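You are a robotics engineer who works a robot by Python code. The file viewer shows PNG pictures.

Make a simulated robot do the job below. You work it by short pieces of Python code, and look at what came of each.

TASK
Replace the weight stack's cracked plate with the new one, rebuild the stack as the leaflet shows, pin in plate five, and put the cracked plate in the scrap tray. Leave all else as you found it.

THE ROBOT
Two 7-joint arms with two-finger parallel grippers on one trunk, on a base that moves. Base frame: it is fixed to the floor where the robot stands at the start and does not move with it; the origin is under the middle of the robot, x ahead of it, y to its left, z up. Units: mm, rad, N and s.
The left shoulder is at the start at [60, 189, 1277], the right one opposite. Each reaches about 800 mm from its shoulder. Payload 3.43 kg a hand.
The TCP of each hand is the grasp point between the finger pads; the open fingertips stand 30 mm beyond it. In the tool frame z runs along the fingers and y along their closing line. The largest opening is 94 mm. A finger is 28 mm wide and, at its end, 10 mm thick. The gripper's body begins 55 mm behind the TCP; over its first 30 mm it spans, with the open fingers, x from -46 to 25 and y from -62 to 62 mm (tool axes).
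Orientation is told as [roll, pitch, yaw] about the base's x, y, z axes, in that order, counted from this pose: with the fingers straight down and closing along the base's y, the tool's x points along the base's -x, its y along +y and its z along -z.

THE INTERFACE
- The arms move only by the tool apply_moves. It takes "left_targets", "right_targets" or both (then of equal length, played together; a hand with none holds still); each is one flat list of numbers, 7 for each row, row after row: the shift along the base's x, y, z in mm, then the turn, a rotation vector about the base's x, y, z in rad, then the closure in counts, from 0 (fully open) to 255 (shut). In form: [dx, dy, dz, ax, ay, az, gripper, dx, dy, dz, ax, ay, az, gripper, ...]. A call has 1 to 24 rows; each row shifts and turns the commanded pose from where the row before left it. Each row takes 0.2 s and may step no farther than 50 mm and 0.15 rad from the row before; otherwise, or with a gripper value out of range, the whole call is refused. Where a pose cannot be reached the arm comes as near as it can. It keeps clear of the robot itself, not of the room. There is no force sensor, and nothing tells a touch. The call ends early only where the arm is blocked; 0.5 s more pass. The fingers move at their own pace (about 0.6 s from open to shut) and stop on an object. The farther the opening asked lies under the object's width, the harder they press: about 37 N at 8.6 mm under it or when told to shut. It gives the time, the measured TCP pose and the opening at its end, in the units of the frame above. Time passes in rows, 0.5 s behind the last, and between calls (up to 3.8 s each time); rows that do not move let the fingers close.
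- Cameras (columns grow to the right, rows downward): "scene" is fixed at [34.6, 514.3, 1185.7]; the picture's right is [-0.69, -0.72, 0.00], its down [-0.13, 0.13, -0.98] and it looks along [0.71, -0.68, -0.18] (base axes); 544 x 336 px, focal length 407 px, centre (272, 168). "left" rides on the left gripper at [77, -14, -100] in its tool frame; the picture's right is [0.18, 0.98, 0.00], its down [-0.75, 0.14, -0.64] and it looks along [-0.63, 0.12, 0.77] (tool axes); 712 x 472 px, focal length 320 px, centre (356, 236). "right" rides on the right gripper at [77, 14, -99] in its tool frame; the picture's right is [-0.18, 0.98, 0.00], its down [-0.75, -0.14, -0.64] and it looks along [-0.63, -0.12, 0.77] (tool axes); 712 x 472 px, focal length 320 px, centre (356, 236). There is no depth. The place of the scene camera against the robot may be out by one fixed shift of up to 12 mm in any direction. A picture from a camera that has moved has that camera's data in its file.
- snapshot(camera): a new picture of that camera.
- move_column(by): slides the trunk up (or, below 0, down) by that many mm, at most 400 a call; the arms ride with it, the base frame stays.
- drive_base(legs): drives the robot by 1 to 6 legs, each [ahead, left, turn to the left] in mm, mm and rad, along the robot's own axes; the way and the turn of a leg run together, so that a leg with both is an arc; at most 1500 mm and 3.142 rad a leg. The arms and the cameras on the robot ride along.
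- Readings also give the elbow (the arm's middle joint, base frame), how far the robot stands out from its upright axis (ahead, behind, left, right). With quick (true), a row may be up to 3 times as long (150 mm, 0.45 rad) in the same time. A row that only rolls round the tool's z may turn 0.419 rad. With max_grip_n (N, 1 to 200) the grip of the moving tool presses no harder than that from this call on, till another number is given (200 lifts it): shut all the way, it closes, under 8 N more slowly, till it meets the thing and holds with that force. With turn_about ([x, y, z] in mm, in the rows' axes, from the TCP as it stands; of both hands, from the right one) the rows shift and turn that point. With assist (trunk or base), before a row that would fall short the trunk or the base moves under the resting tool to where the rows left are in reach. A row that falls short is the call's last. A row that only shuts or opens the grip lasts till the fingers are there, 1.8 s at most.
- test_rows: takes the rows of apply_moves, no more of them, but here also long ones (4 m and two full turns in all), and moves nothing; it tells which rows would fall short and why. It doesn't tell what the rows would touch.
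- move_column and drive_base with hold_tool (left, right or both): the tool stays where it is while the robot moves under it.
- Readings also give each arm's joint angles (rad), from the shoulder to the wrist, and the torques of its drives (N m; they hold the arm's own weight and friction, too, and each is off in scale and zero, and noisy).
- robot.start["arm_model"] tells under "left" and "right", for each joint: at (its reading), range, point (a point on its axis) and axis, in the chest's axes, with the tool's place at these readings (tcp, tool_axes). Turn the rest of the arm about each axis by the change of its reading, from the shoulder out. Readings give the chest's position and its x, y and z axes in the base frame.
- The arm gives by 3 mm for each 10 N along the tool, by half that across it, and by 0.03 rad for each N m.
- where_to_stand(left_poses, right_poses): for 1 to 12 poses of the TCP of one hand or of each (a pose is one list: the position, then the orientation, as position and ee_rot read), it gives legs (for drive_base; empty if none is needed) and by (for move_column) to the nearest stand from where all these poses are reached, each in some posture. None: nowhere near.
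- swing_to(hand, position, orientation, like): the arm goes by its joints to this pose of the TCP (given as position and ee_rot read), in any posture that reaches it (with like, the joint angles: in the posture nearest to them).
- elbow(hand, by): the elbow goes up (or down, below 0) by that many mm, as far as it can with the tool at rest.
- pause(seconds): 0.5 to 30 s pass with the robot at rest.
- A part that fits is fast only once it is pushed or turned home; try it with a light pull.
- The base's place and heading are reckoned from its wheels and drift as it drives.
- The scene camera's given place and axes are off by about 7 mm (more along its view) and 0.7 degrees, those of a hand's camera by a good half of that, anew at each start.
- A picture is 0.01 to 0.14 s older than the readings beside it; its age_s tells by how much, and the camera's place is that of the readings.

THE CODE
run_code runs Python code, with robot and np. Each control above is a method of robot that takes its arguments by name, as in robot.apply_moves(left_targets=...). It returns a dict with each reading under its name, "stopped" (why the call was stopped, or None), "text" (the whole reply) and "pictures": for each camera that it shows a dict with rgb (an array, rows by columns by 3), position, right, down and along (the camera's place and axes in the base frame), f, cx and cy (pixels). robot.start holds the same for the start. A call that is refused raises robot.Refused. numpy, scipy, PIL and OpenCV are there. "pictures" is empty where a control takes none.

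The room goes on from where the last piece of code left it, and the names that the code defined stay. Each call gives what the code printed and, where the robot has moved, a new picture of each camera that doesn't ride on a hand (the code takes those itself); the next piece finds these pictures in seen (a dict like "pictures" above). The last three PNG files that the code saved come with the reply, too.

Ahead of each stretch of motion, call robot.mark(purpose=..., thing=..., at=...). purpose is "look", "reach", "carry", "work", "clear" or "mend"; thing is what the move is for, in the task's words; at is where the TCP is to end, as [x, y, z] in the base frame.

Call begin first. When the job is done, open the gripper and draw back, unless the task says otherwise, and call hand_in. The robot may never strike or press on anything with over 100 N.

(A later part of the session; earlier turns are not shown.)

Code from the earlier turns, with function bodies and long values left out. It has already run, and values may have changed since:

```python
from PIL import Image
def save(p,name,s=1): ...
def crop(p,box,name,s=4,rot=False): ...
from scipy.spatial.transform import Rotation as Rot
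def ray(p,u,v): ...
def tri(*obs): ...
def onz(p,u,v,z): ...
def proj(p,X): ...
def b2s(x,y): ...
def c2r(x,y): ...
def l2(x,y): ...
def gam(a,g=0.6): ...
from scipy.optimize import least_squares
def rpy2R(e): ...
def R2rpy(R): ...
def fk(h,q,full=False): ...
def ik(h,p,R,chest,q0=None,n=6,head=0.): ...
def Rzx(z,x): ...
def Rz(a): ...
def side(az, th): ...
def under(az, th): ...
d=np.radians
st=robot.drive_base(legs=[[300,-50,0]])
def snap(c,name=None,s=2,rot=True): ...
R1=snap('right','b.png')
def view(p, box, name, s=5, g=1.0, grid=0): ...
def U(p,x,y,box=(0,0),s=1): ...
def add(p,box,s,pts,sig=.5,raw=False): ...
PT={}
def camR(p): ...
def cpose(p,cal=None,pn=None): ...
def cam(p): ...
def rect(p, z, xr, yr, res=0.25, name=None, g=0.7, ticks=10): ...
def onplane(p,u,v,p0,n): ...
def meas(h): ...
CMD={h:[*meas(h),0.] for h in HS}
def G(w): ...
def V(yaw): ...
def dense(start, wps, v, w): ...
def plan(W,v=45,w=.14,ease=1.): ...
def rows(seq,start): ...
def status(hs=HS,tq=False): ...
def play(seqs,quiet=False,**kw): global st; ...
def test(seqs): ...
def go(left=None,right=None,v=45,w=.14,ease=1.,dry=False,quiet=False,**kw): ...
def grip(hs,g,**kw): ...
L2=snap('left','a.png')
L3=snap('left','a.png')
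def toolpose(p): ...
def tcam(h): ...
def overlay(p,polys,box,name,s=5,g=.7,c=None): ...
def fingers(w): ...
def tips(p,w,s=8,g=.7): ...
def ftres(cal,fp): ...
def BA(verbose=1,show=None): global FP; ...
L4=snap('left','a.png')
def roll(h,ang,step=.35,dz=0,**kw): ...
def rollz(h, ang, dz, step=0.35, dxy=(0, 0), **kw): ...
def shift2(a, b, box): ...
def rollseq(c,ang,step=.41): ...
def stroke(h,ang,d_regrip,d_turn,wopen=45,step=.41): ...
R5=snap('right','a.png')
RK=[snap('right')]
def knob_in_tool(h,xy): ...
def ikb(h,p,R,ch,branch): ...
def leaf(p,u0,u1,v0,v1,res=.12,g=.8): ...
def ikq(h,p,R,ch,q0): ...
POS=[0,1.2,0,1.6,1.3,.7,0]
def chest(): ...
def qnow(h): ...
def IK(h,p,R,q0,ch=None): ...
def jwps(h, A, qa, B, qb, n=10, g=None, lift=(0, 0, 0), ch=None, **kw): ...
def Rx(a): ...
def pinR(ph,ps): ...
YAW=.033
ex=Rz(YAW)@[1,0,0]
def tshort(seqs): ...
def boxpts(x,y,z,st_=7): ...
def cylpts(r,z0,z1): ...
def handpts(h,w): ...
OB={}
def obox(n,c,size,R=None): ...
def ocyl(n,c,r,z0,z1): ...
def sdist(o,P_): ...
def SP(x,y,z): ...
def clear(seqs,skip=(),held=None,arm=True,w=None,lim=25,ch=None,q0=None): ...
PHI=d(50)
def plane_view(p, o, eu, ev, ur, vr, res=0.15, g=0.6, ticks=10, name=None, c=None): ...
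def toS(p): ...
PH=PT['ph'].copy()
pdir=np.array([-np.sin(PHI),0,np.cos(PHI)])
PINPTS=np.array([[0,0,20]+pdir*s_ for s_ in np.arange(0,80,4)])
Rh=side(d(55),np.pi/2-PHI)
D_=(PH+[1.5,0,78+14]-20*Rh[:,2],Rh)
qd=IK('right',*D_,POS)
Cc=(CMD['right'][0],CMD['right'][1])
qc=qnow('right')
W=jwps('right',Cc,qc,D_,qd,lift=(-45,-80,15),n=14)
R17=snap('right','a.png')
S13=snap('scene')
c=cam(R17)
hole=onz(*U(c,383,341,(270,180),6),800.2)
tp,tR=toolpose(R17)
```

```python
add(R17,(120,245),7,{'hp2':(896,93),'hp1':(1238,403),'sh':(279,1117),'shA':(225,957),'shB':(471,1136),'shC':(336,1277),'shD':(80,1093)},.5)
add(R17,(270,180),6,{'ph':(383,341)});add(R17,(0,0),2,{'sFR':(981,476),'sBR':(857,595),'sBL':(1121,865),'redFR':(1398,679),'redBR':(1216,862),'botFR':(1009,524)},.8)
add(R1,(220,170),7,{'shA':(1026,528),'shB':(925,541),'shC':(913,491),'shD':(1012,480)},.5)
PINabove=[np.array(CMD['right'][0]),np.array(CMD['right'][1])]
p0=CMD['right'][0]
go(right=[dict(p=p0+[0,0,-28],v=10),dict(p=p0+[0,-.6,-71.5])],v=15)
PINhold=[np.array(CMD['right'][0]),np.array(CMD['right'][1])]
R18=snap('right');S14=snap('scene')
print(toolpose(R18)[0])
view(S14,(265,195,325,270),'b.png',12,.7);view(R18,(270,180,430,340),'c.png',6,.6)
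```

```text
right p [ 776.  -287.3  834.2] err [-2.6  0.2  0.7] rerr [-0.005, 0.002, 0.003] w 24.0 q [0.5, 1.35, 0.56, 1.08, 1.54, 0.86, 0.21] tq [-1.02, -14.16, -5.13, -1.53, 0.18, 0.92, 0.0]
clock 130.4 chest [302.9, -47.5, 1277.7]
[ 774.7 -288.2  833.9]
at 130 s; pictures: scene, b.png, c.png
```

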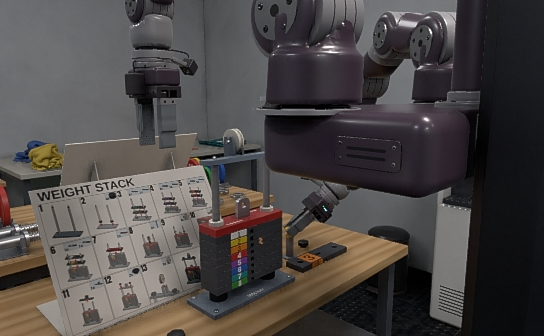

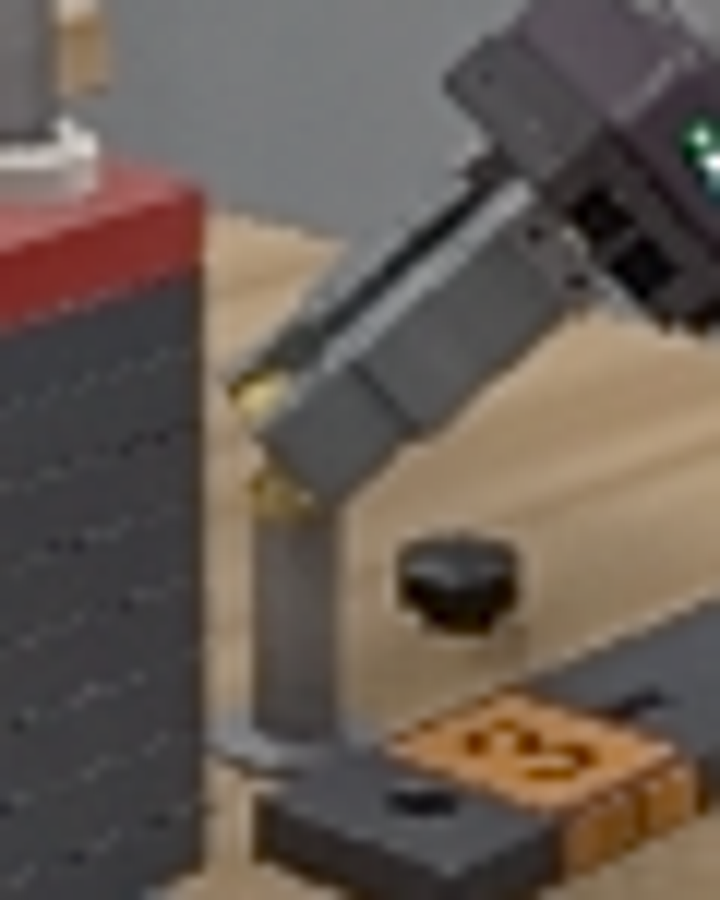

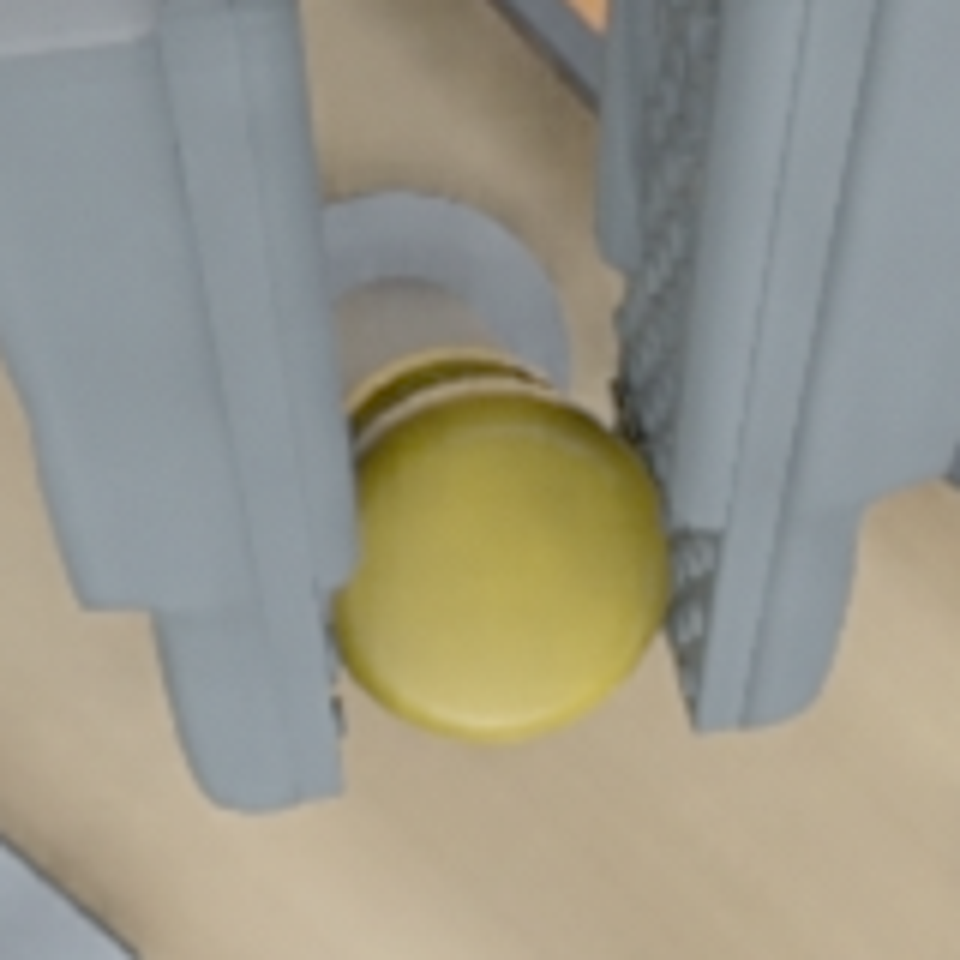

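```python
robot.mark(purpose="clear",thing="pin",at=(CMD['right'][0]-55*Rh[:,2]).tolist())
grip('right',G(46),quiet=True)
R19=snap('right')
go(right=[dict(p=CMD['right'][0]-55*Rh[:,2])],v=28)
view(R19,(270,180,430,340),'c.png',6,.6)
BA(show=['sh','shA','shB','shC','shD','ph','kL','kR'])
C0=(PT['kL']+PT['kR'])/2;C0[2]=0
ax=tri(U(cam(L4),361,547,(0,0),2),U(cam(L3),232,374,(175,260),6),U(cam(L2),196,433,(260,160),5));print(toS(ax[0]),ax[1])
ax=tri(U(cam(RK[0]),1030,570,(0,0),2),U(cam(RK[-1]),1018,597,(0,0),2),U(cam(R5),835,829,(0,0),2));print(toS(ax[0]),ax[1])
OB.pop('pulley');obox('pulley',SP(24,0,1094),(56,16,56));obox('barfork',SP(24,0,1076),(34,40,52));ocyl('pinknob',PH,13,800,828)
RB=V(YAW+np.pi/2);tcpB=SP(.5,-43,1081.5)
W=[dict(p=[712,60,1175],r=40,g=G(54)),dict(p=tcpB+[2,-1,90],r=45),dict(p=tcpB+[2,-1,22],R=RB,v=25)]
s=plan({'left':W+[dict(p=tcpB+[2,-1,0])]});clear(s);print(tshort(s))
```

```text
right p [ 752.2 -322.7  868.1] err [-2.2 -0.7 -0.8] rerr [-0.005, 0.003, 0.001] w 46.0 q [0.62, 1.21, 0.59, 1.2, 1.44, 0.88, 0.18] tq [-0.72, -13.64, -5.13, -1.5, 0.06, 1.13, -0.01]
clock 132.1 chest [302.8, -47.6, 1277.7]
0 left rms 0.28 [] [0.0166, -0.5712, -0.2667, -0.0003, 0.0009, -0.0001]
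1 right rms 0.35 [] [0.9586, 0.4995, 0.333, -0.0009, 0.0007, 0.0003]
2 scene rms 0.39 [('n2', [-1.4, -0.2])] 0
4 right rms 0.30 [] [-0.3423, -0.0222, 0.1727, 0.0001, -0.0009, -0.0001]
3 left rms 0.57 [('redFL', [0.2, -1.5]), ('lab2', [-0.0, -1.4])] [0.3992, 0.0019, -0.0679, 0.0001, 0.0002, -0.0002]
5 left rms 0.42 [('barFL', [1.2, -0.1])] [-0.003, 0.8506, -0.2682, 0.0002, -0.0002, 0.001]
8 left rms 0.36 [] [-0.6608, 0.2564, 0.7061, -0.0002, -0.0016, 0.0007]
24 left rms 0.15 [] [-0.1103, 0.6851, 0.2764, -0.0004, -0.0002, 0.0003]
28 right rms 0.28 [] [0.5315, -1.2211, 0.1266, 0.0001, -0.0003, 0.0006]
36 right rms 0.31 [] [0.644, -0.0072, 1.5978, 0.0003, 0.0005, -0.0001]
31 right rms 0.42 [] [-0.0205, 0.0272, 0.161, 0.0002, -0.0001, 0.0003]
39 right rms 0.29 [] [-1.0831, 0.3228, -0.8063, -0.0001, 0.0006, -0.0012]
43 right rms 0.12 [] [-0.3584, 0.6946, 0.0872, -0.0005, -0.0005, 0.0004]
49 right rms 0.21 [] [-0.0791, -0.0619, -0.4164, 0.0003, -0.0001, 0.0005]
left [-1.5228, -1.2071, 4.8485, 0.0072, -0.0083, -0.0027]
right [-1.2087, -1.4514, 1.6835, 0.0012, -0.0046, 0.0005]
scene [-0.1053, -3.4932, 1.3988, 0.0063, 0.0003, 0.0054]
stand [-4.5422, 1.3268, -0.001]
finger [13.6, 29.58, 0.87] [-1.2 -0.   1.6 -0.1 -0.5  0.4 -0.3  3.5 -0.2 -0.7  0.2  0.7  0.3 -1.2  0.  -1.4  0.5  0.8  0.4 -0.6  1.5  0.3  0.1 -0.9 -1.3  0.8 -1.4 -1.1  1.   0.7  0.1
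 -0.6  1.7]
kL [ 715.7   22.9 1077.4] [0.4 0.4 0.7]
kR [ 720.4 -126.9 1077.1] [0.4 0.4 0.8]
ph [ 786.  -274.3  800. ] [0.4 0.4 0.8]
sh [ 965.5 -268.7  795.1] [0.8 0.6 1.2]
shA [ 957.1 -284.9  793.2] [3.1 0.7 3.9]
shB [ 954.9 -252.9  794.7] [2.5 0.8 3.2]
shC [ 973.2 -252.4  798. ] [2.7 0.9 3.1]
shD [ 977.4 -284.7  794. ] [3.4 0.7 3.9]
[  25.5   18.8 1091.2] [0.4 0.9 0.7]
[  26.2  -17.7 1089.7] [0.6 1.7 2.2]
left 10 rows; near: {'finger/bar': (6.5, 10), 'finger/barfork': (9.1, 10), 'finger/pulley': (12.6, 7), 'body/pulley': (15.5, 10), 'finger/rodR': (21.9, 10)} ik 0.0 [-0.58, 0.6, 0.32, 1.56, 0.0, 0.67, 2.19]
every row is in reach
at 132 s; pictures: scene, c.png
```

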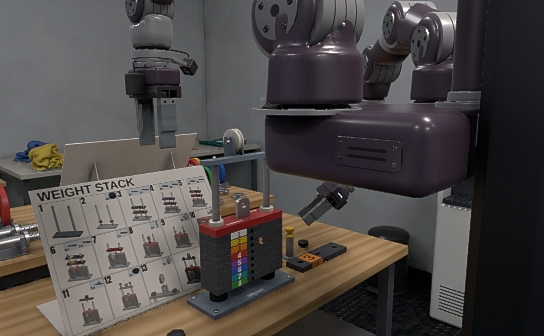

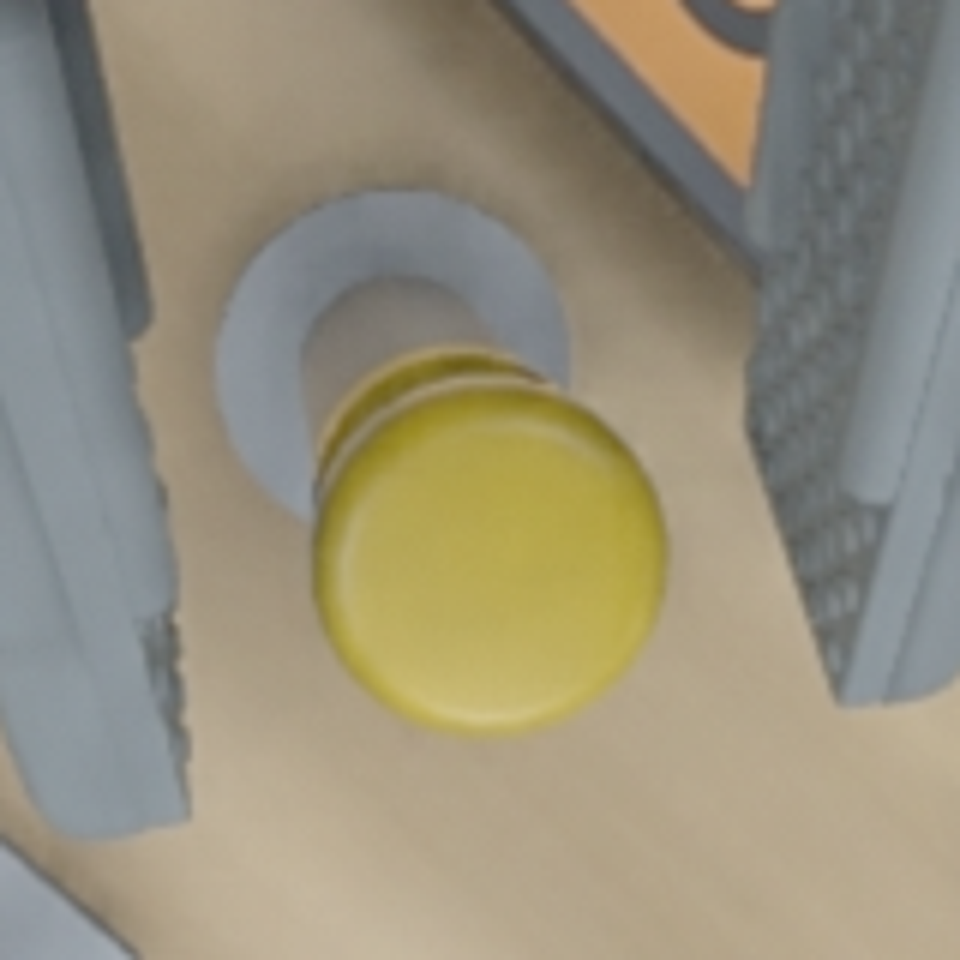

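```python
tcpB=SP(.6,-39.5,1081)
W=[dict(p=[712,60,1178],r=40,g=G(54)),dict(p=tcpB+[2,-1,97],r=40),dict(p=tcpB+[2,-1,40],R=RB,v=30),dict(p=tcpB+[2,-1,0],v=16)]
s=plan({'left':W});clear(s)
robot.mark(purpose="reach",thing="crossbar",at=tcpB.tolist())
play(s)
L15=snap('left','a.png');print(toolpose(L15)[0],tcpB)
```

```text
left 11 rows; near: {'finger/barfork': (5.6, 11), 'finger/bar': (6.4, 10), 'body/pulley': (15.0, 11), 'finger/pulley': (15.1, 7), 'finger/rodR': (23.9, 10)} ik 0.0 [-0.58, 0.6, 0.32, 1.56, 0.0, 0.66, 2.18]
left p [ 719.   -91.2 1080.2] err [-3.   1.3 -0.8] rerr [0.005, 0.003, 0.003] w 53.7 q [-0.57, 0.57, 0.34, 1.57, -0.0, 0.66, 2.18] tq [-0.21, -8.68, -6.76, -4.99, 0.02, -0.06, -0.06]
clock 135.3 chest [303.0, -48.9, 1277.2]
[ 720.9  -90.4 1082.7] [ 720.   -91.5 1081. ]
at 135 s; pictures: scene, a.png
```

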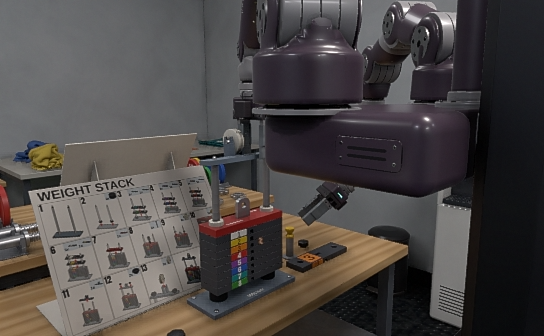

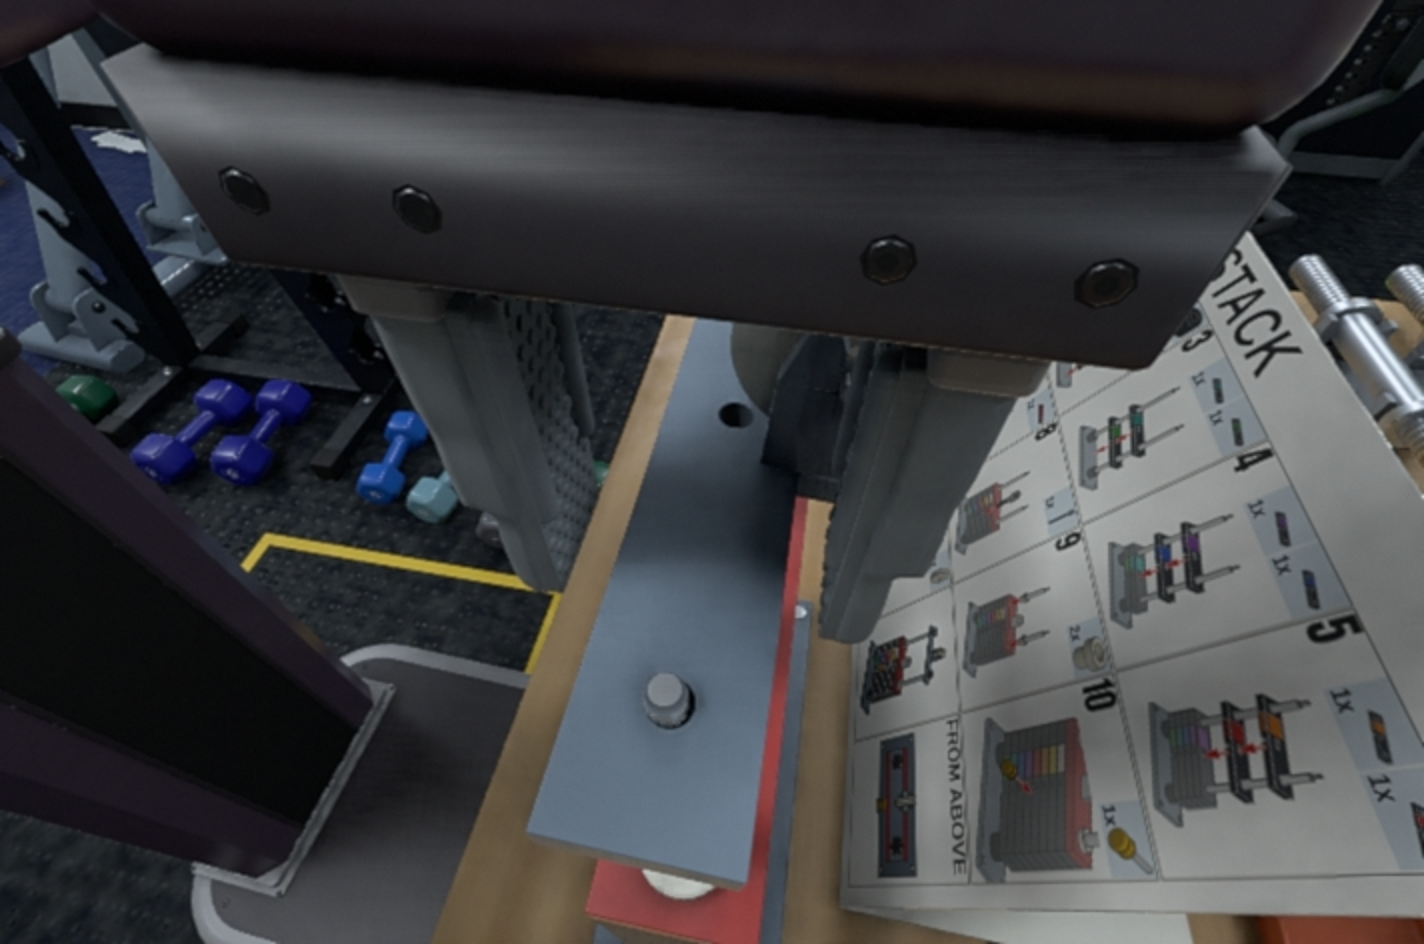

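```python
view(L15,(255,300,405,472),'a.png',7,.7)
def tp_(h,x,y,z,box=(0,0),s=2): return onz(tcam(h),712-box[0]-x/s,472-box[1]-y/s,z)
for z in (20,21,22,23):
    print(z,[tp_('left',*xy,z).round(1).tolist() for xy in [(527,829),(748,881),(694,325),(797,480),(736,414),(669,701)]])
```

```text
20 [[59.6, 16.5, 20.0], [60.1, -19.2, 20.0], [-71.4, 15.9, 20.0], [-19.8, -18.8, 20.0], [-38.3, -1.6, 20.0], [35.5, -1.2, 20.0]]
21 [[59.5, 16.8, 21.0], [60.0, -19.2, 21.0], [-72.6, 16.2, 21.0], [-20.6, -18.9, 21.0], [-39.2, -1.5, 21.0], [35.1, -1.1, 21.0]]
22 [[59.3, 17.1, 22.0], [59.9, -19.3, 22.0], [-73.9, 16.5, 22.0], [-21.5, -18.9, 22.0], [-40.2, -1.4, 22.0], [34.8, -0.9, 22.0]]
23 [[59.2, 17.3, 23.0], [59.7, -19.3, 23.0], [-75.2, 16.7, 23.0], [-22.3, -18.9, 23.0], [-41.2, -1.2, 23.0], [34.5, -0.8, 23.0]]
at 135 s; pictures: a.png
```

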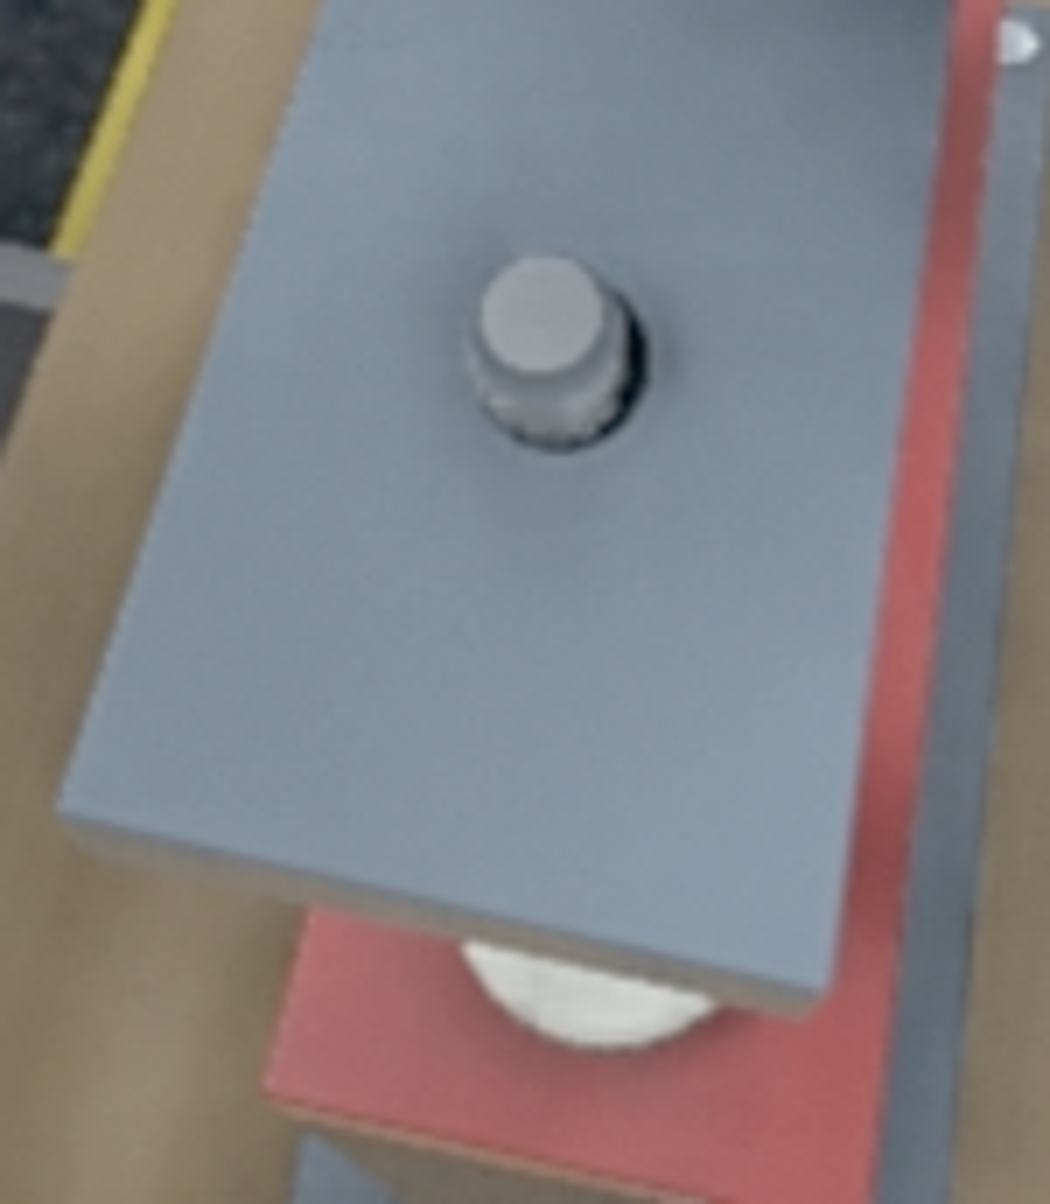

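```python
go(left=[dict(p=CMD['left'][0]+[.8,0,0])],quiet=True,ease=0)
grip('left',255)
BARgrip=[np.array(CMD['left'][0]),np.array(CMD['left'][1])]
L16=snap('left')
assert 33<st['left_grip_width']<38
robot.mark(purpose="carry",thing="crossbar",at=[742,200,762])
go(left=[dict(p=BARgrip[0]+[0,0,24])],v=8)
L17=snap('left','a.png')
Image.fromarray(np.hstack([np.array(view(p,(255,300,405,472),None,5,.7)) for p in (L16,L17)])).save('b.png')
S15=snap('scene');view(S15,(185,110,285,190),'c.png',10,.7)
```

```text
left p [ 720.5  -91.6 1083. ] err [-2.3  0.9  2. ] rerr [0.002, 0.0, 0.001] w 35.9 q [-0.57, 0.57, 0.34, 1.57, -0.0, 0.65, 2.18] tq [-0.15, -8.51, -6.69, -4.65, -0.03, 0.33, 0.07]
clock 136.6 chest [303.2, -49.1, 1277.2]
left p [ 718.3  -91.4 1105.1] err [-4.5  1.1  0.1] rerr [-0.007, -0.0, 0.001] w 35.9 q [-0.57, 0.52, 0.32, 1.59, 0.01, 0.7, 2.17] tq [-0.58, -10.01, -8.39, -6.77, -0.07, 0.16, 0.01]
clock 137.9 chest [303.3, -48.4, 1278.3]
at 138 s; pictures: scene, a.png, b.png, c.png
```

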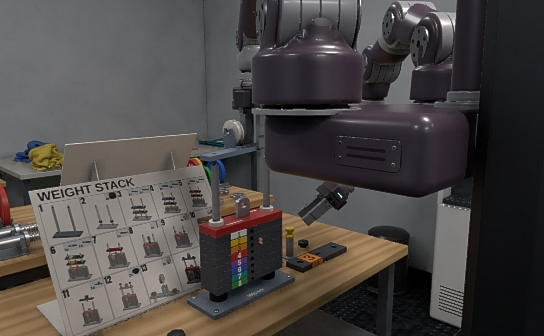

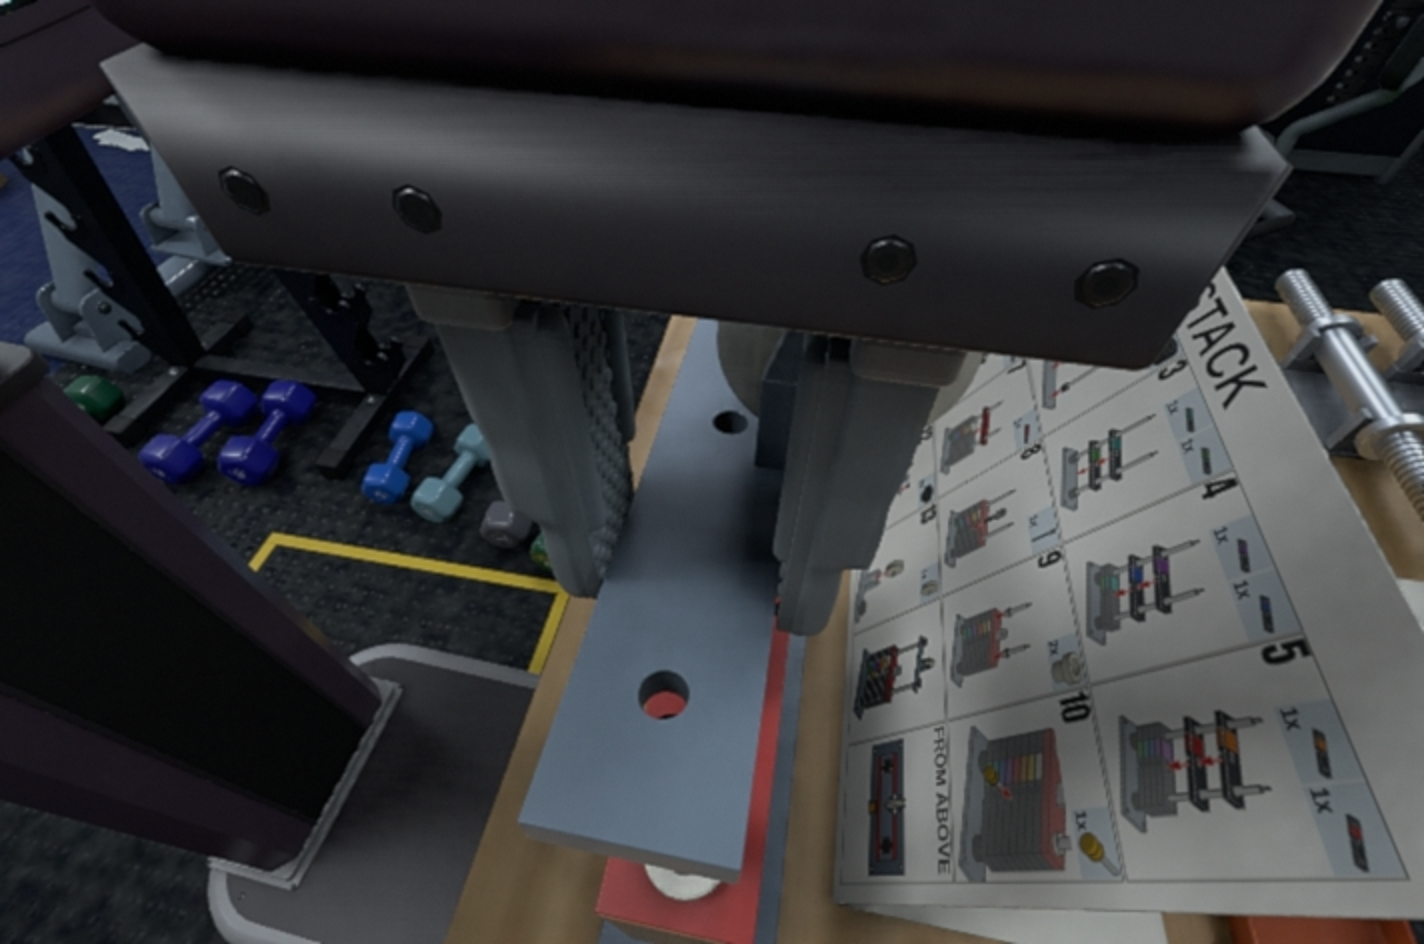

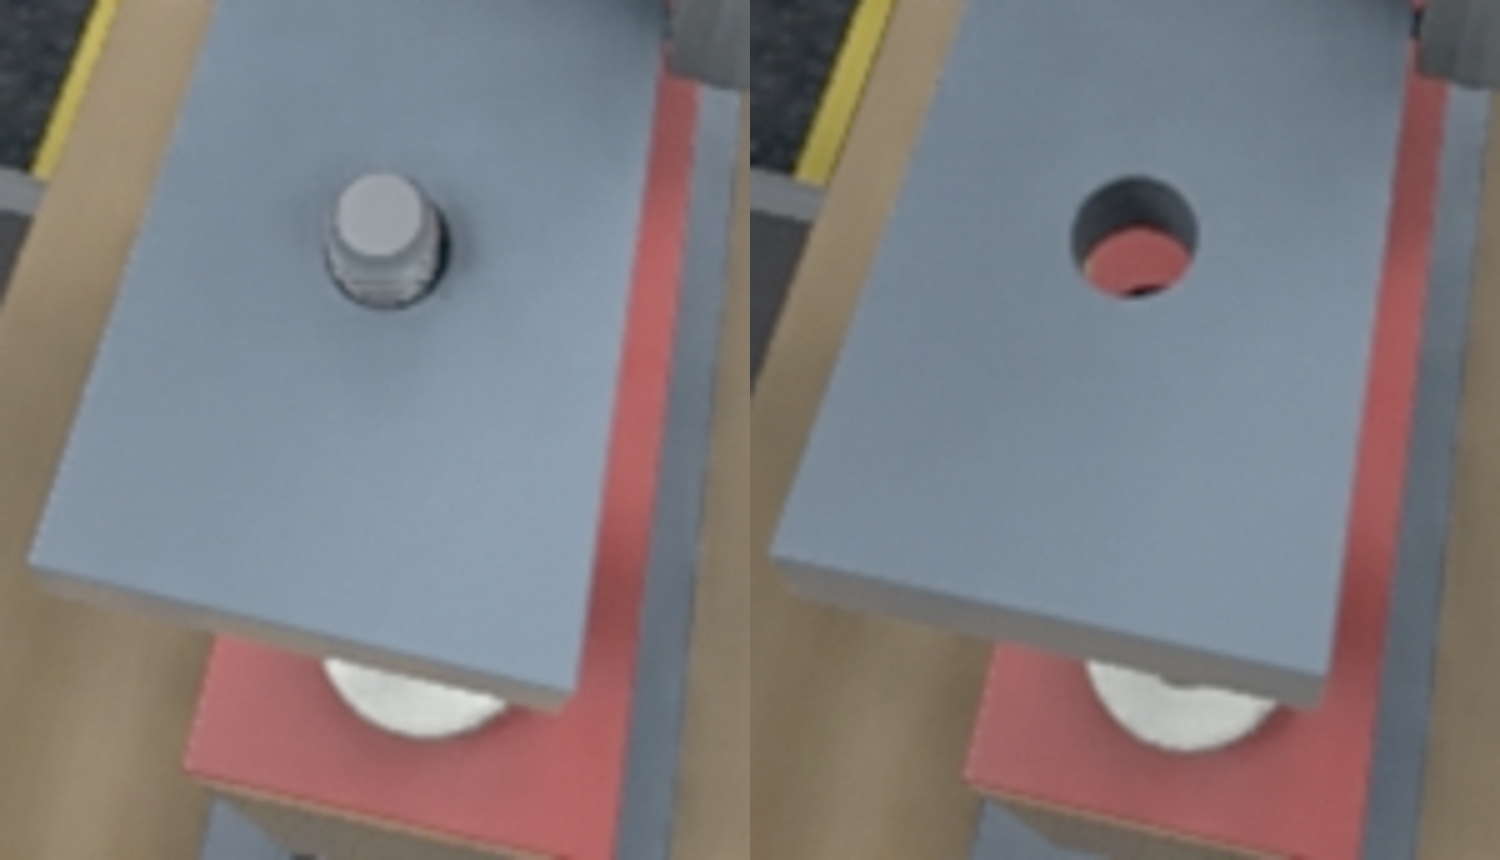

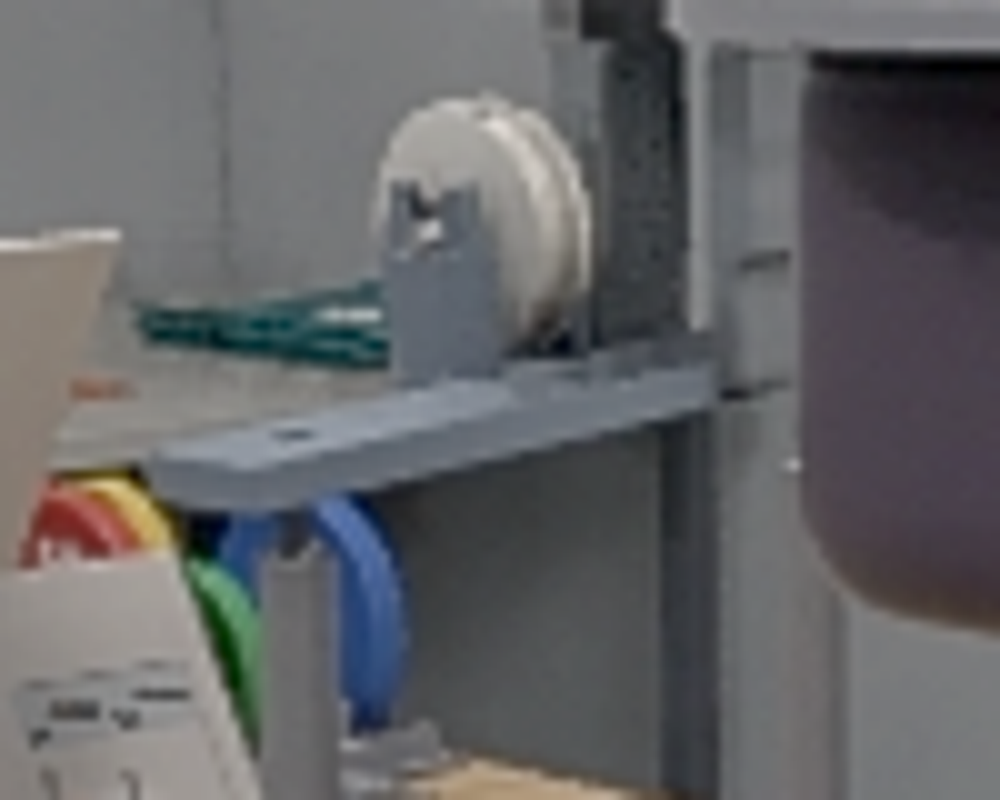

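```python
L18=snap('left');S16=snap('scene')
print(shift2(S15,S16,(198,148,230,164)),shift2(L17,L18,(712-380,472-220,712-350,472-200)))
def fit_body(h,pts,p0,R0_=np.eye(3),box=(0,0),s=2,sig=(5,5,5,.2,.2,.2)):
    c=tcam(h);X=np.array([a for a,b in pts],float);uv=np.array([[712-box[0]-b[0]/s,472-box[1]-b[1]/s] for a,b in pts])
    f=lambda x:np.r_[(proj(c,p0+x[:3]+X@(Rot.from_rotvec(x[3:]).as_matrix()@R0_).T)-uv).ravel()/.4,x/sig]
    r=least_squares(f,np.zeros(6));return p0+r.x[:3],r.x[3:],np.abs(r.fun[:-6]).max()*.4
for pts in ([((100,18,0),(527,829)),((100,-18,0),(748,881)),((0,0,0),(736,414)),((75,0,0),(669,701))],[((100,18,0),(518,821)),((100,-18,0),(742,871)),((0,0,0),(729,422)),((75,0,0),(664,695))]):
    p,r,e=fit_body('left',pts,np.array([-40,0,22.]),sig=(5,5,5,.005,.2,.02));print(p,np.round(r,3).tolist(),e)
view(S16,(195,140,245,180),'c.png',20,.7)
```

```text
(array([ 0.1, -0. ], dtype=float32), 0.9976838228790857) (array([ 0., -0.], dtype=float32), 0.9991157047070408)
[-40.3  -1.5  22.1] [-0.002, 0.005, 0.004] 0.9041166093517461
[-40.7   0.2  25.9] [-0.003, 0.067, -0.002] 0.7540658451794116
at 138 s; pictures: c.png
```

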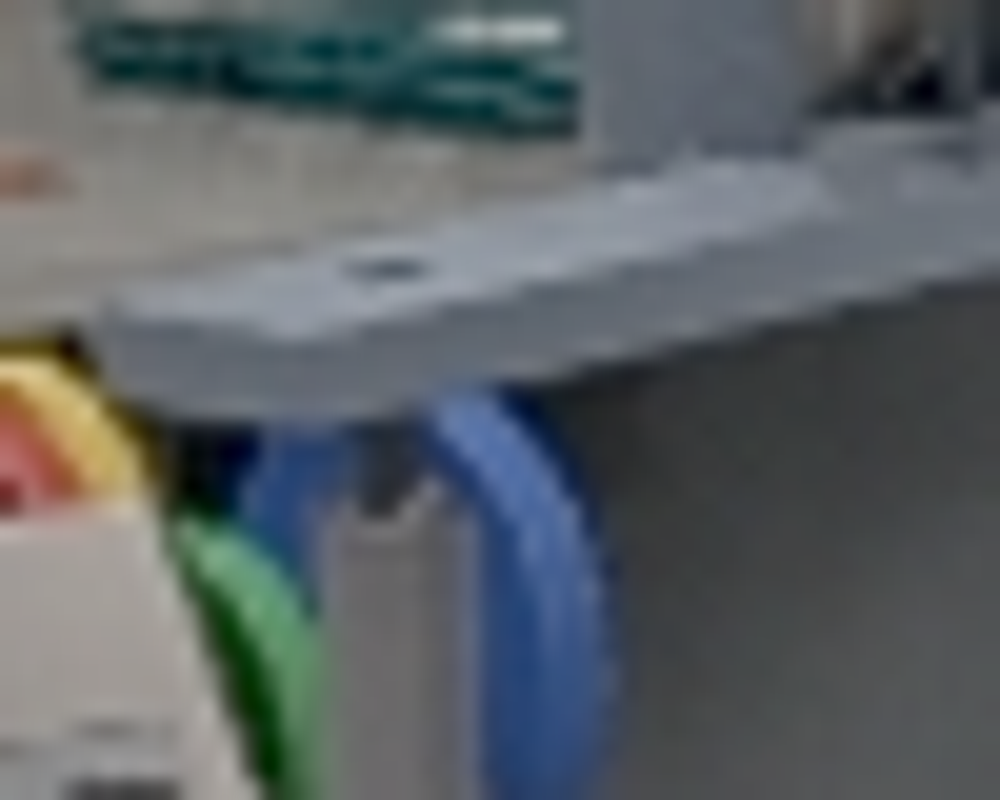

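```python
go(left=[dict(p=CMD['left'][0]+[0,0,8])],v=4)
L19=snap('left');S17=snap('scene')
print(shift2(L18,L19,(712-380,472-220,712-350,472-200)),shift2(L18,L19,(712-350,472-365,712-315,472-330)),shift2(S16,S17,(198,148,230,160)))
view(S17,(185,110,285,190),'c.png',10,.7);view(L19,(240,150,430,460),'a.png',4,.7)
```

```text
left p [ 720.2  -90.9 1114.3] err [-2.6  1.6  1.3] rerr [-0.0, 0.006, 0.002] w 35.9 q [-0.57, 0.52, 0.31, 1.58, 0.0, 0.73, 2.18] tq [-0.01, -9.95, -8.54, -7.66, -0.06, 0.2, -0.06]
clock 138.7 chest [303.1, -48.6, 1278.3]
(array([ 0.1, -0. ], dtype=float32), 0.9988613065066902) (array([-0. ,  0.1], dtype=float32), 0.988833431965368) (array([-14.8,  -1.8], dtype=float32), 0.7543438026773134)
at 139 s; pictures: scene, c.png, a.png
```

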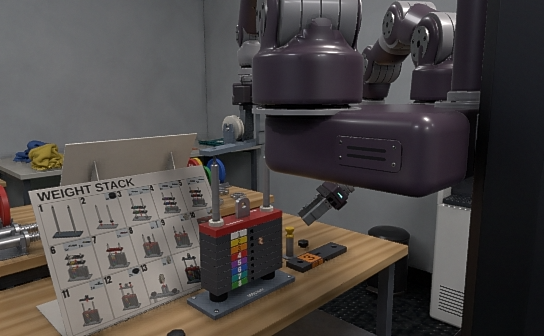

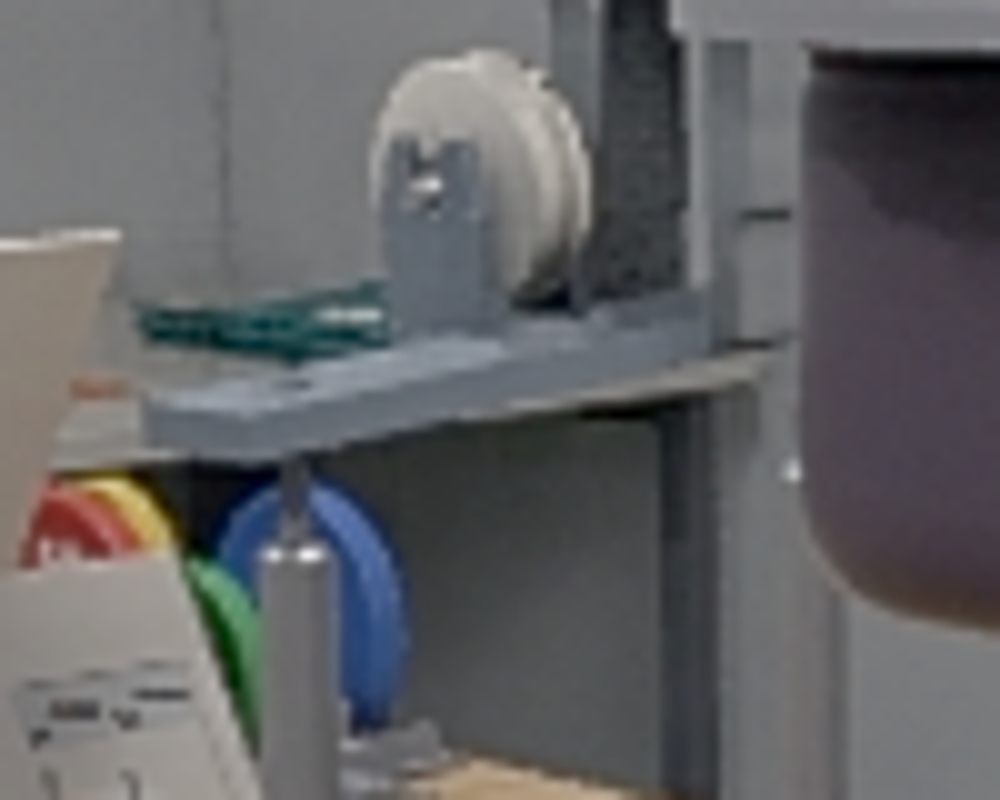

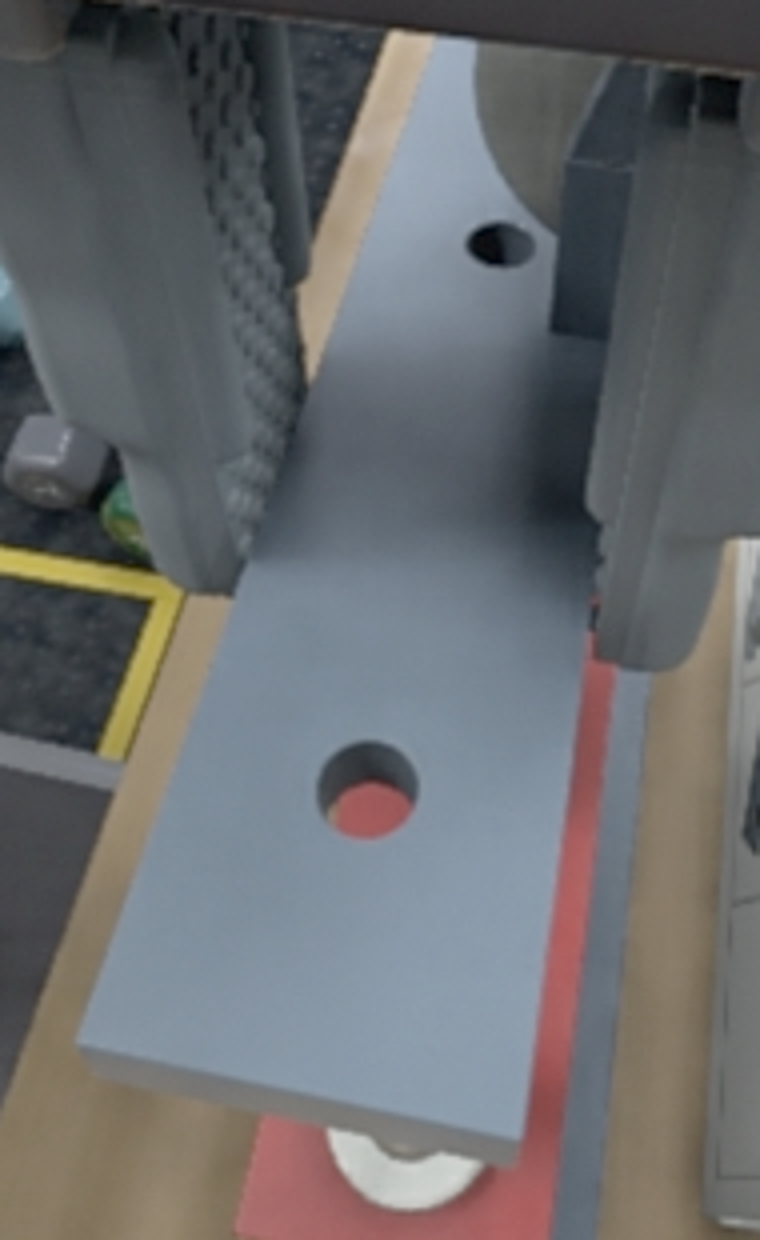

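```python
for n in ('bar','pulley','barfork'): OB.pop(n)
BARPTS=np.vstack([boxpts((-140,60),(-18,18),(23,38)),boxpts((-60,-20),(-53,0),(-40,25))])
RBl=Rot.from_rotvec(ex*.065).as_matrix()@RB
p0=CMD['left'][0]
W=[dict(p=p0+[0,0,26],v=10,r=12),dict(p=[735,195,1135],R=RBl,r=60),dict(p=[742,200,815]),dict(p=[742,200,783],v=14),dict(p=[742,200,771],v=5)]
s=plan({'left':W},v=30,ease=2);clear(s,held=BARPTS,skip=('table',));print(tshort(s))
```

```text
left 29 rows; near: {'held/leaflet': (-1.8, 29), 'held/leaffoot': (4.9, 29), 'held/rodL': (7.4, 1), 'held/rodR': (7.4, 1), 'finger/leaffoot': (19.3, 28), 'finger/leaflet': (19.9, 28), 'finger/rodR': (23.1, 1)} ik 0.0 [0.12, 1.35, 0.51, 1.09, -0.34, 0.2, 1.81]
every row is in reach
at 139 s; pictures: scene
```

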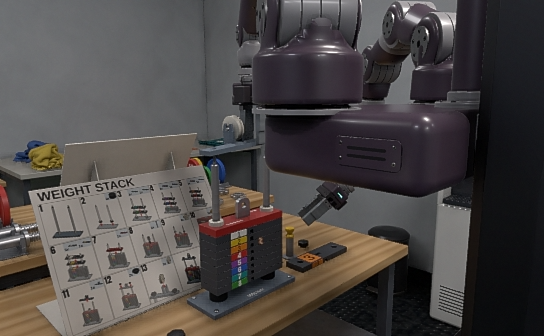

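```python
BARPTS=np.vstack([boxpts((-140,60),(-18,18),(23,34)),boxpts((-57,-23),(-43,0),(-20,34)),np.array([[x,-25.5+28*np.cos(a),-7+28*np.sin(a)] for x in (-50,-30) for a in np.arange(0,6.3,.3)])])
W=[dict(p=p0+[0,0,26],v=10,r=12),dict(p=[728,195,1135],R=RBl,r=60),dict(p=[731,200,815]),dict(p=[731,200,783],v=14),dict(p=[731,200,771],v=5)]
s=plan({'left':W},v=30,ease=2);clear(s,held=BARPTS,skip=('table',))
play(s)
L20=snap('left','a.png')
print(shift2(L19,L20,(712-380,472-220,712-350,472-200)),shift2(L19,L20,(712-350,472-365,712-315,472-330)))
```

```text
left 29 rows; near: {'held/rodL': (11.4, 1), 'held/rodR': (11.4, 1), 'held/leaffoot': (15.3, 29), 'held/leaflet': (16.1, 27), 'finger/rodR': (23.1, 1)} ik 0.0 [0.12, 1.32, 0.57, 1.1, -0.4, 0.17, 1.87]
left p [729.7 201.3 771.6] err [-1.3  1.3  0.6] rerr [0.005, -0.005, -0.003] w 35.9 q [0.13, 1.29, 0.57, 1.14, -0.48, 0.15, 1.95] tq [-0.64, -10.36, -5.86, -2.6, 0.07, 0.19, -0.1]
clock 145.9 chest [302.3, -47.6, 1276.1]
(array([-0.1,  0.2], dtype=float32), 0.983934877618802) (array([ 0. , -0.6], dtype=float32), 0.9070815109386146)
at 146 s; pictures: scene, a.png
```

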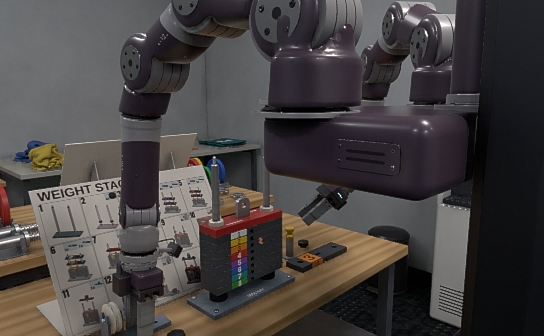

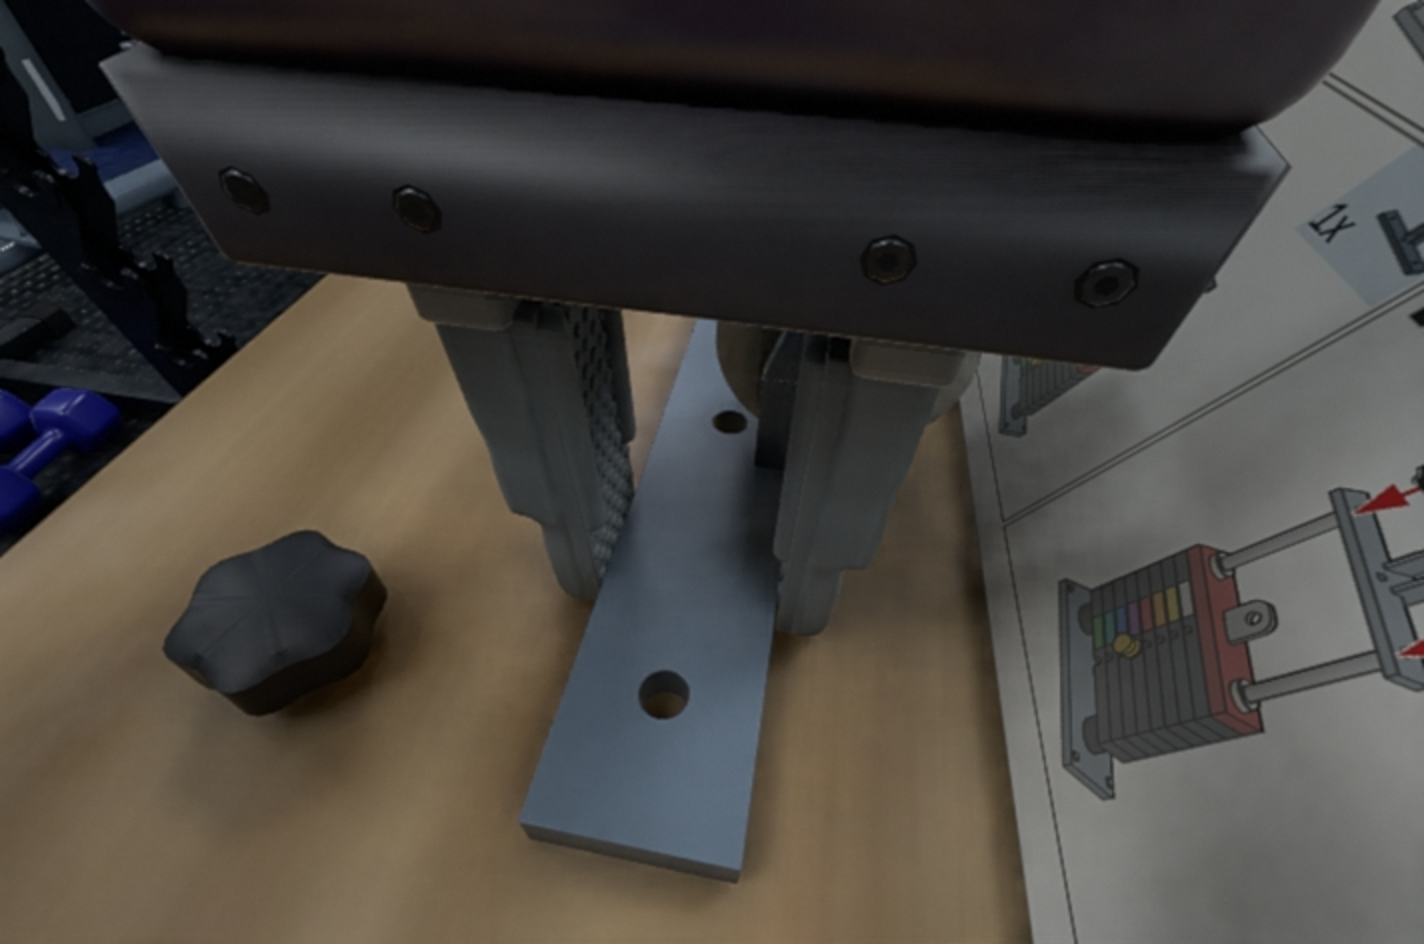

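```python
go(left=[dict(p=CMD['left'][0]+[0,0,-1.5])],ease=0)
BARtab=[np.array(CMD['left'][0]),np.array(CMD['left'][1])]
L21=snap('left')
robot.mark(purpose="clear",thing="crossbar",at=[720,200,880])
grip('left',G(52))
L22=snap('left','a.png')
for a,b in ((L20,L21),(L21,L22)): print(shift2(a,b,(712-380,472-220,712-350,472-200)),shift2(a,b,(712-350,472-365,712-315,472-330)),shift2(a,b,(712-200,472-360,712-75,472-260)))
```

```text
left p [729.8 201.4 771.6] err [-1.2  1.4  2.1] rerr [0.005, -0.005, -0.001] w 35.9 q [0.13, 1.29, 0.57, 1.13, -0.48, 0.15, 1.96] tq [-0.51, -10.1, -5.43, -2.73, -0.18, 0.4, 0.16]
clock 146.2 chest [302.1, -47.6, 1276.1]
left p [729.1 200.9 770.6] err [-1.9  0.9  1.1] rerr [-0.003, 0.002, -0.003] w 51.5 q [0.13, 1.32, 0.53, 1.15, -0.43, 0.15, 1.9] tq [0.03, -8.25, -4.92, -2.15, 0.05, 0.0, -0.06]
clock 146.8 chest [301.8, -47.8, 1276.1]
(array([ 0. , -0.1], dtype=float32), 0.9985082615512147) (array([-0.,  0.], dtype=float32), 0.9996140233006388) (array([0.4, 0.3], dtype=float32), 0.9995182080771589)
(array([1.3, 2.8], dtype=float32), 0.994364292416517) (array([1.8, 1.5], dtype=float32), 0.9919185852920935) (array([3.6, 1.3], dtype=float32), 0.9968964374696062)
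at 147 s; pictures: scene, a.png
```

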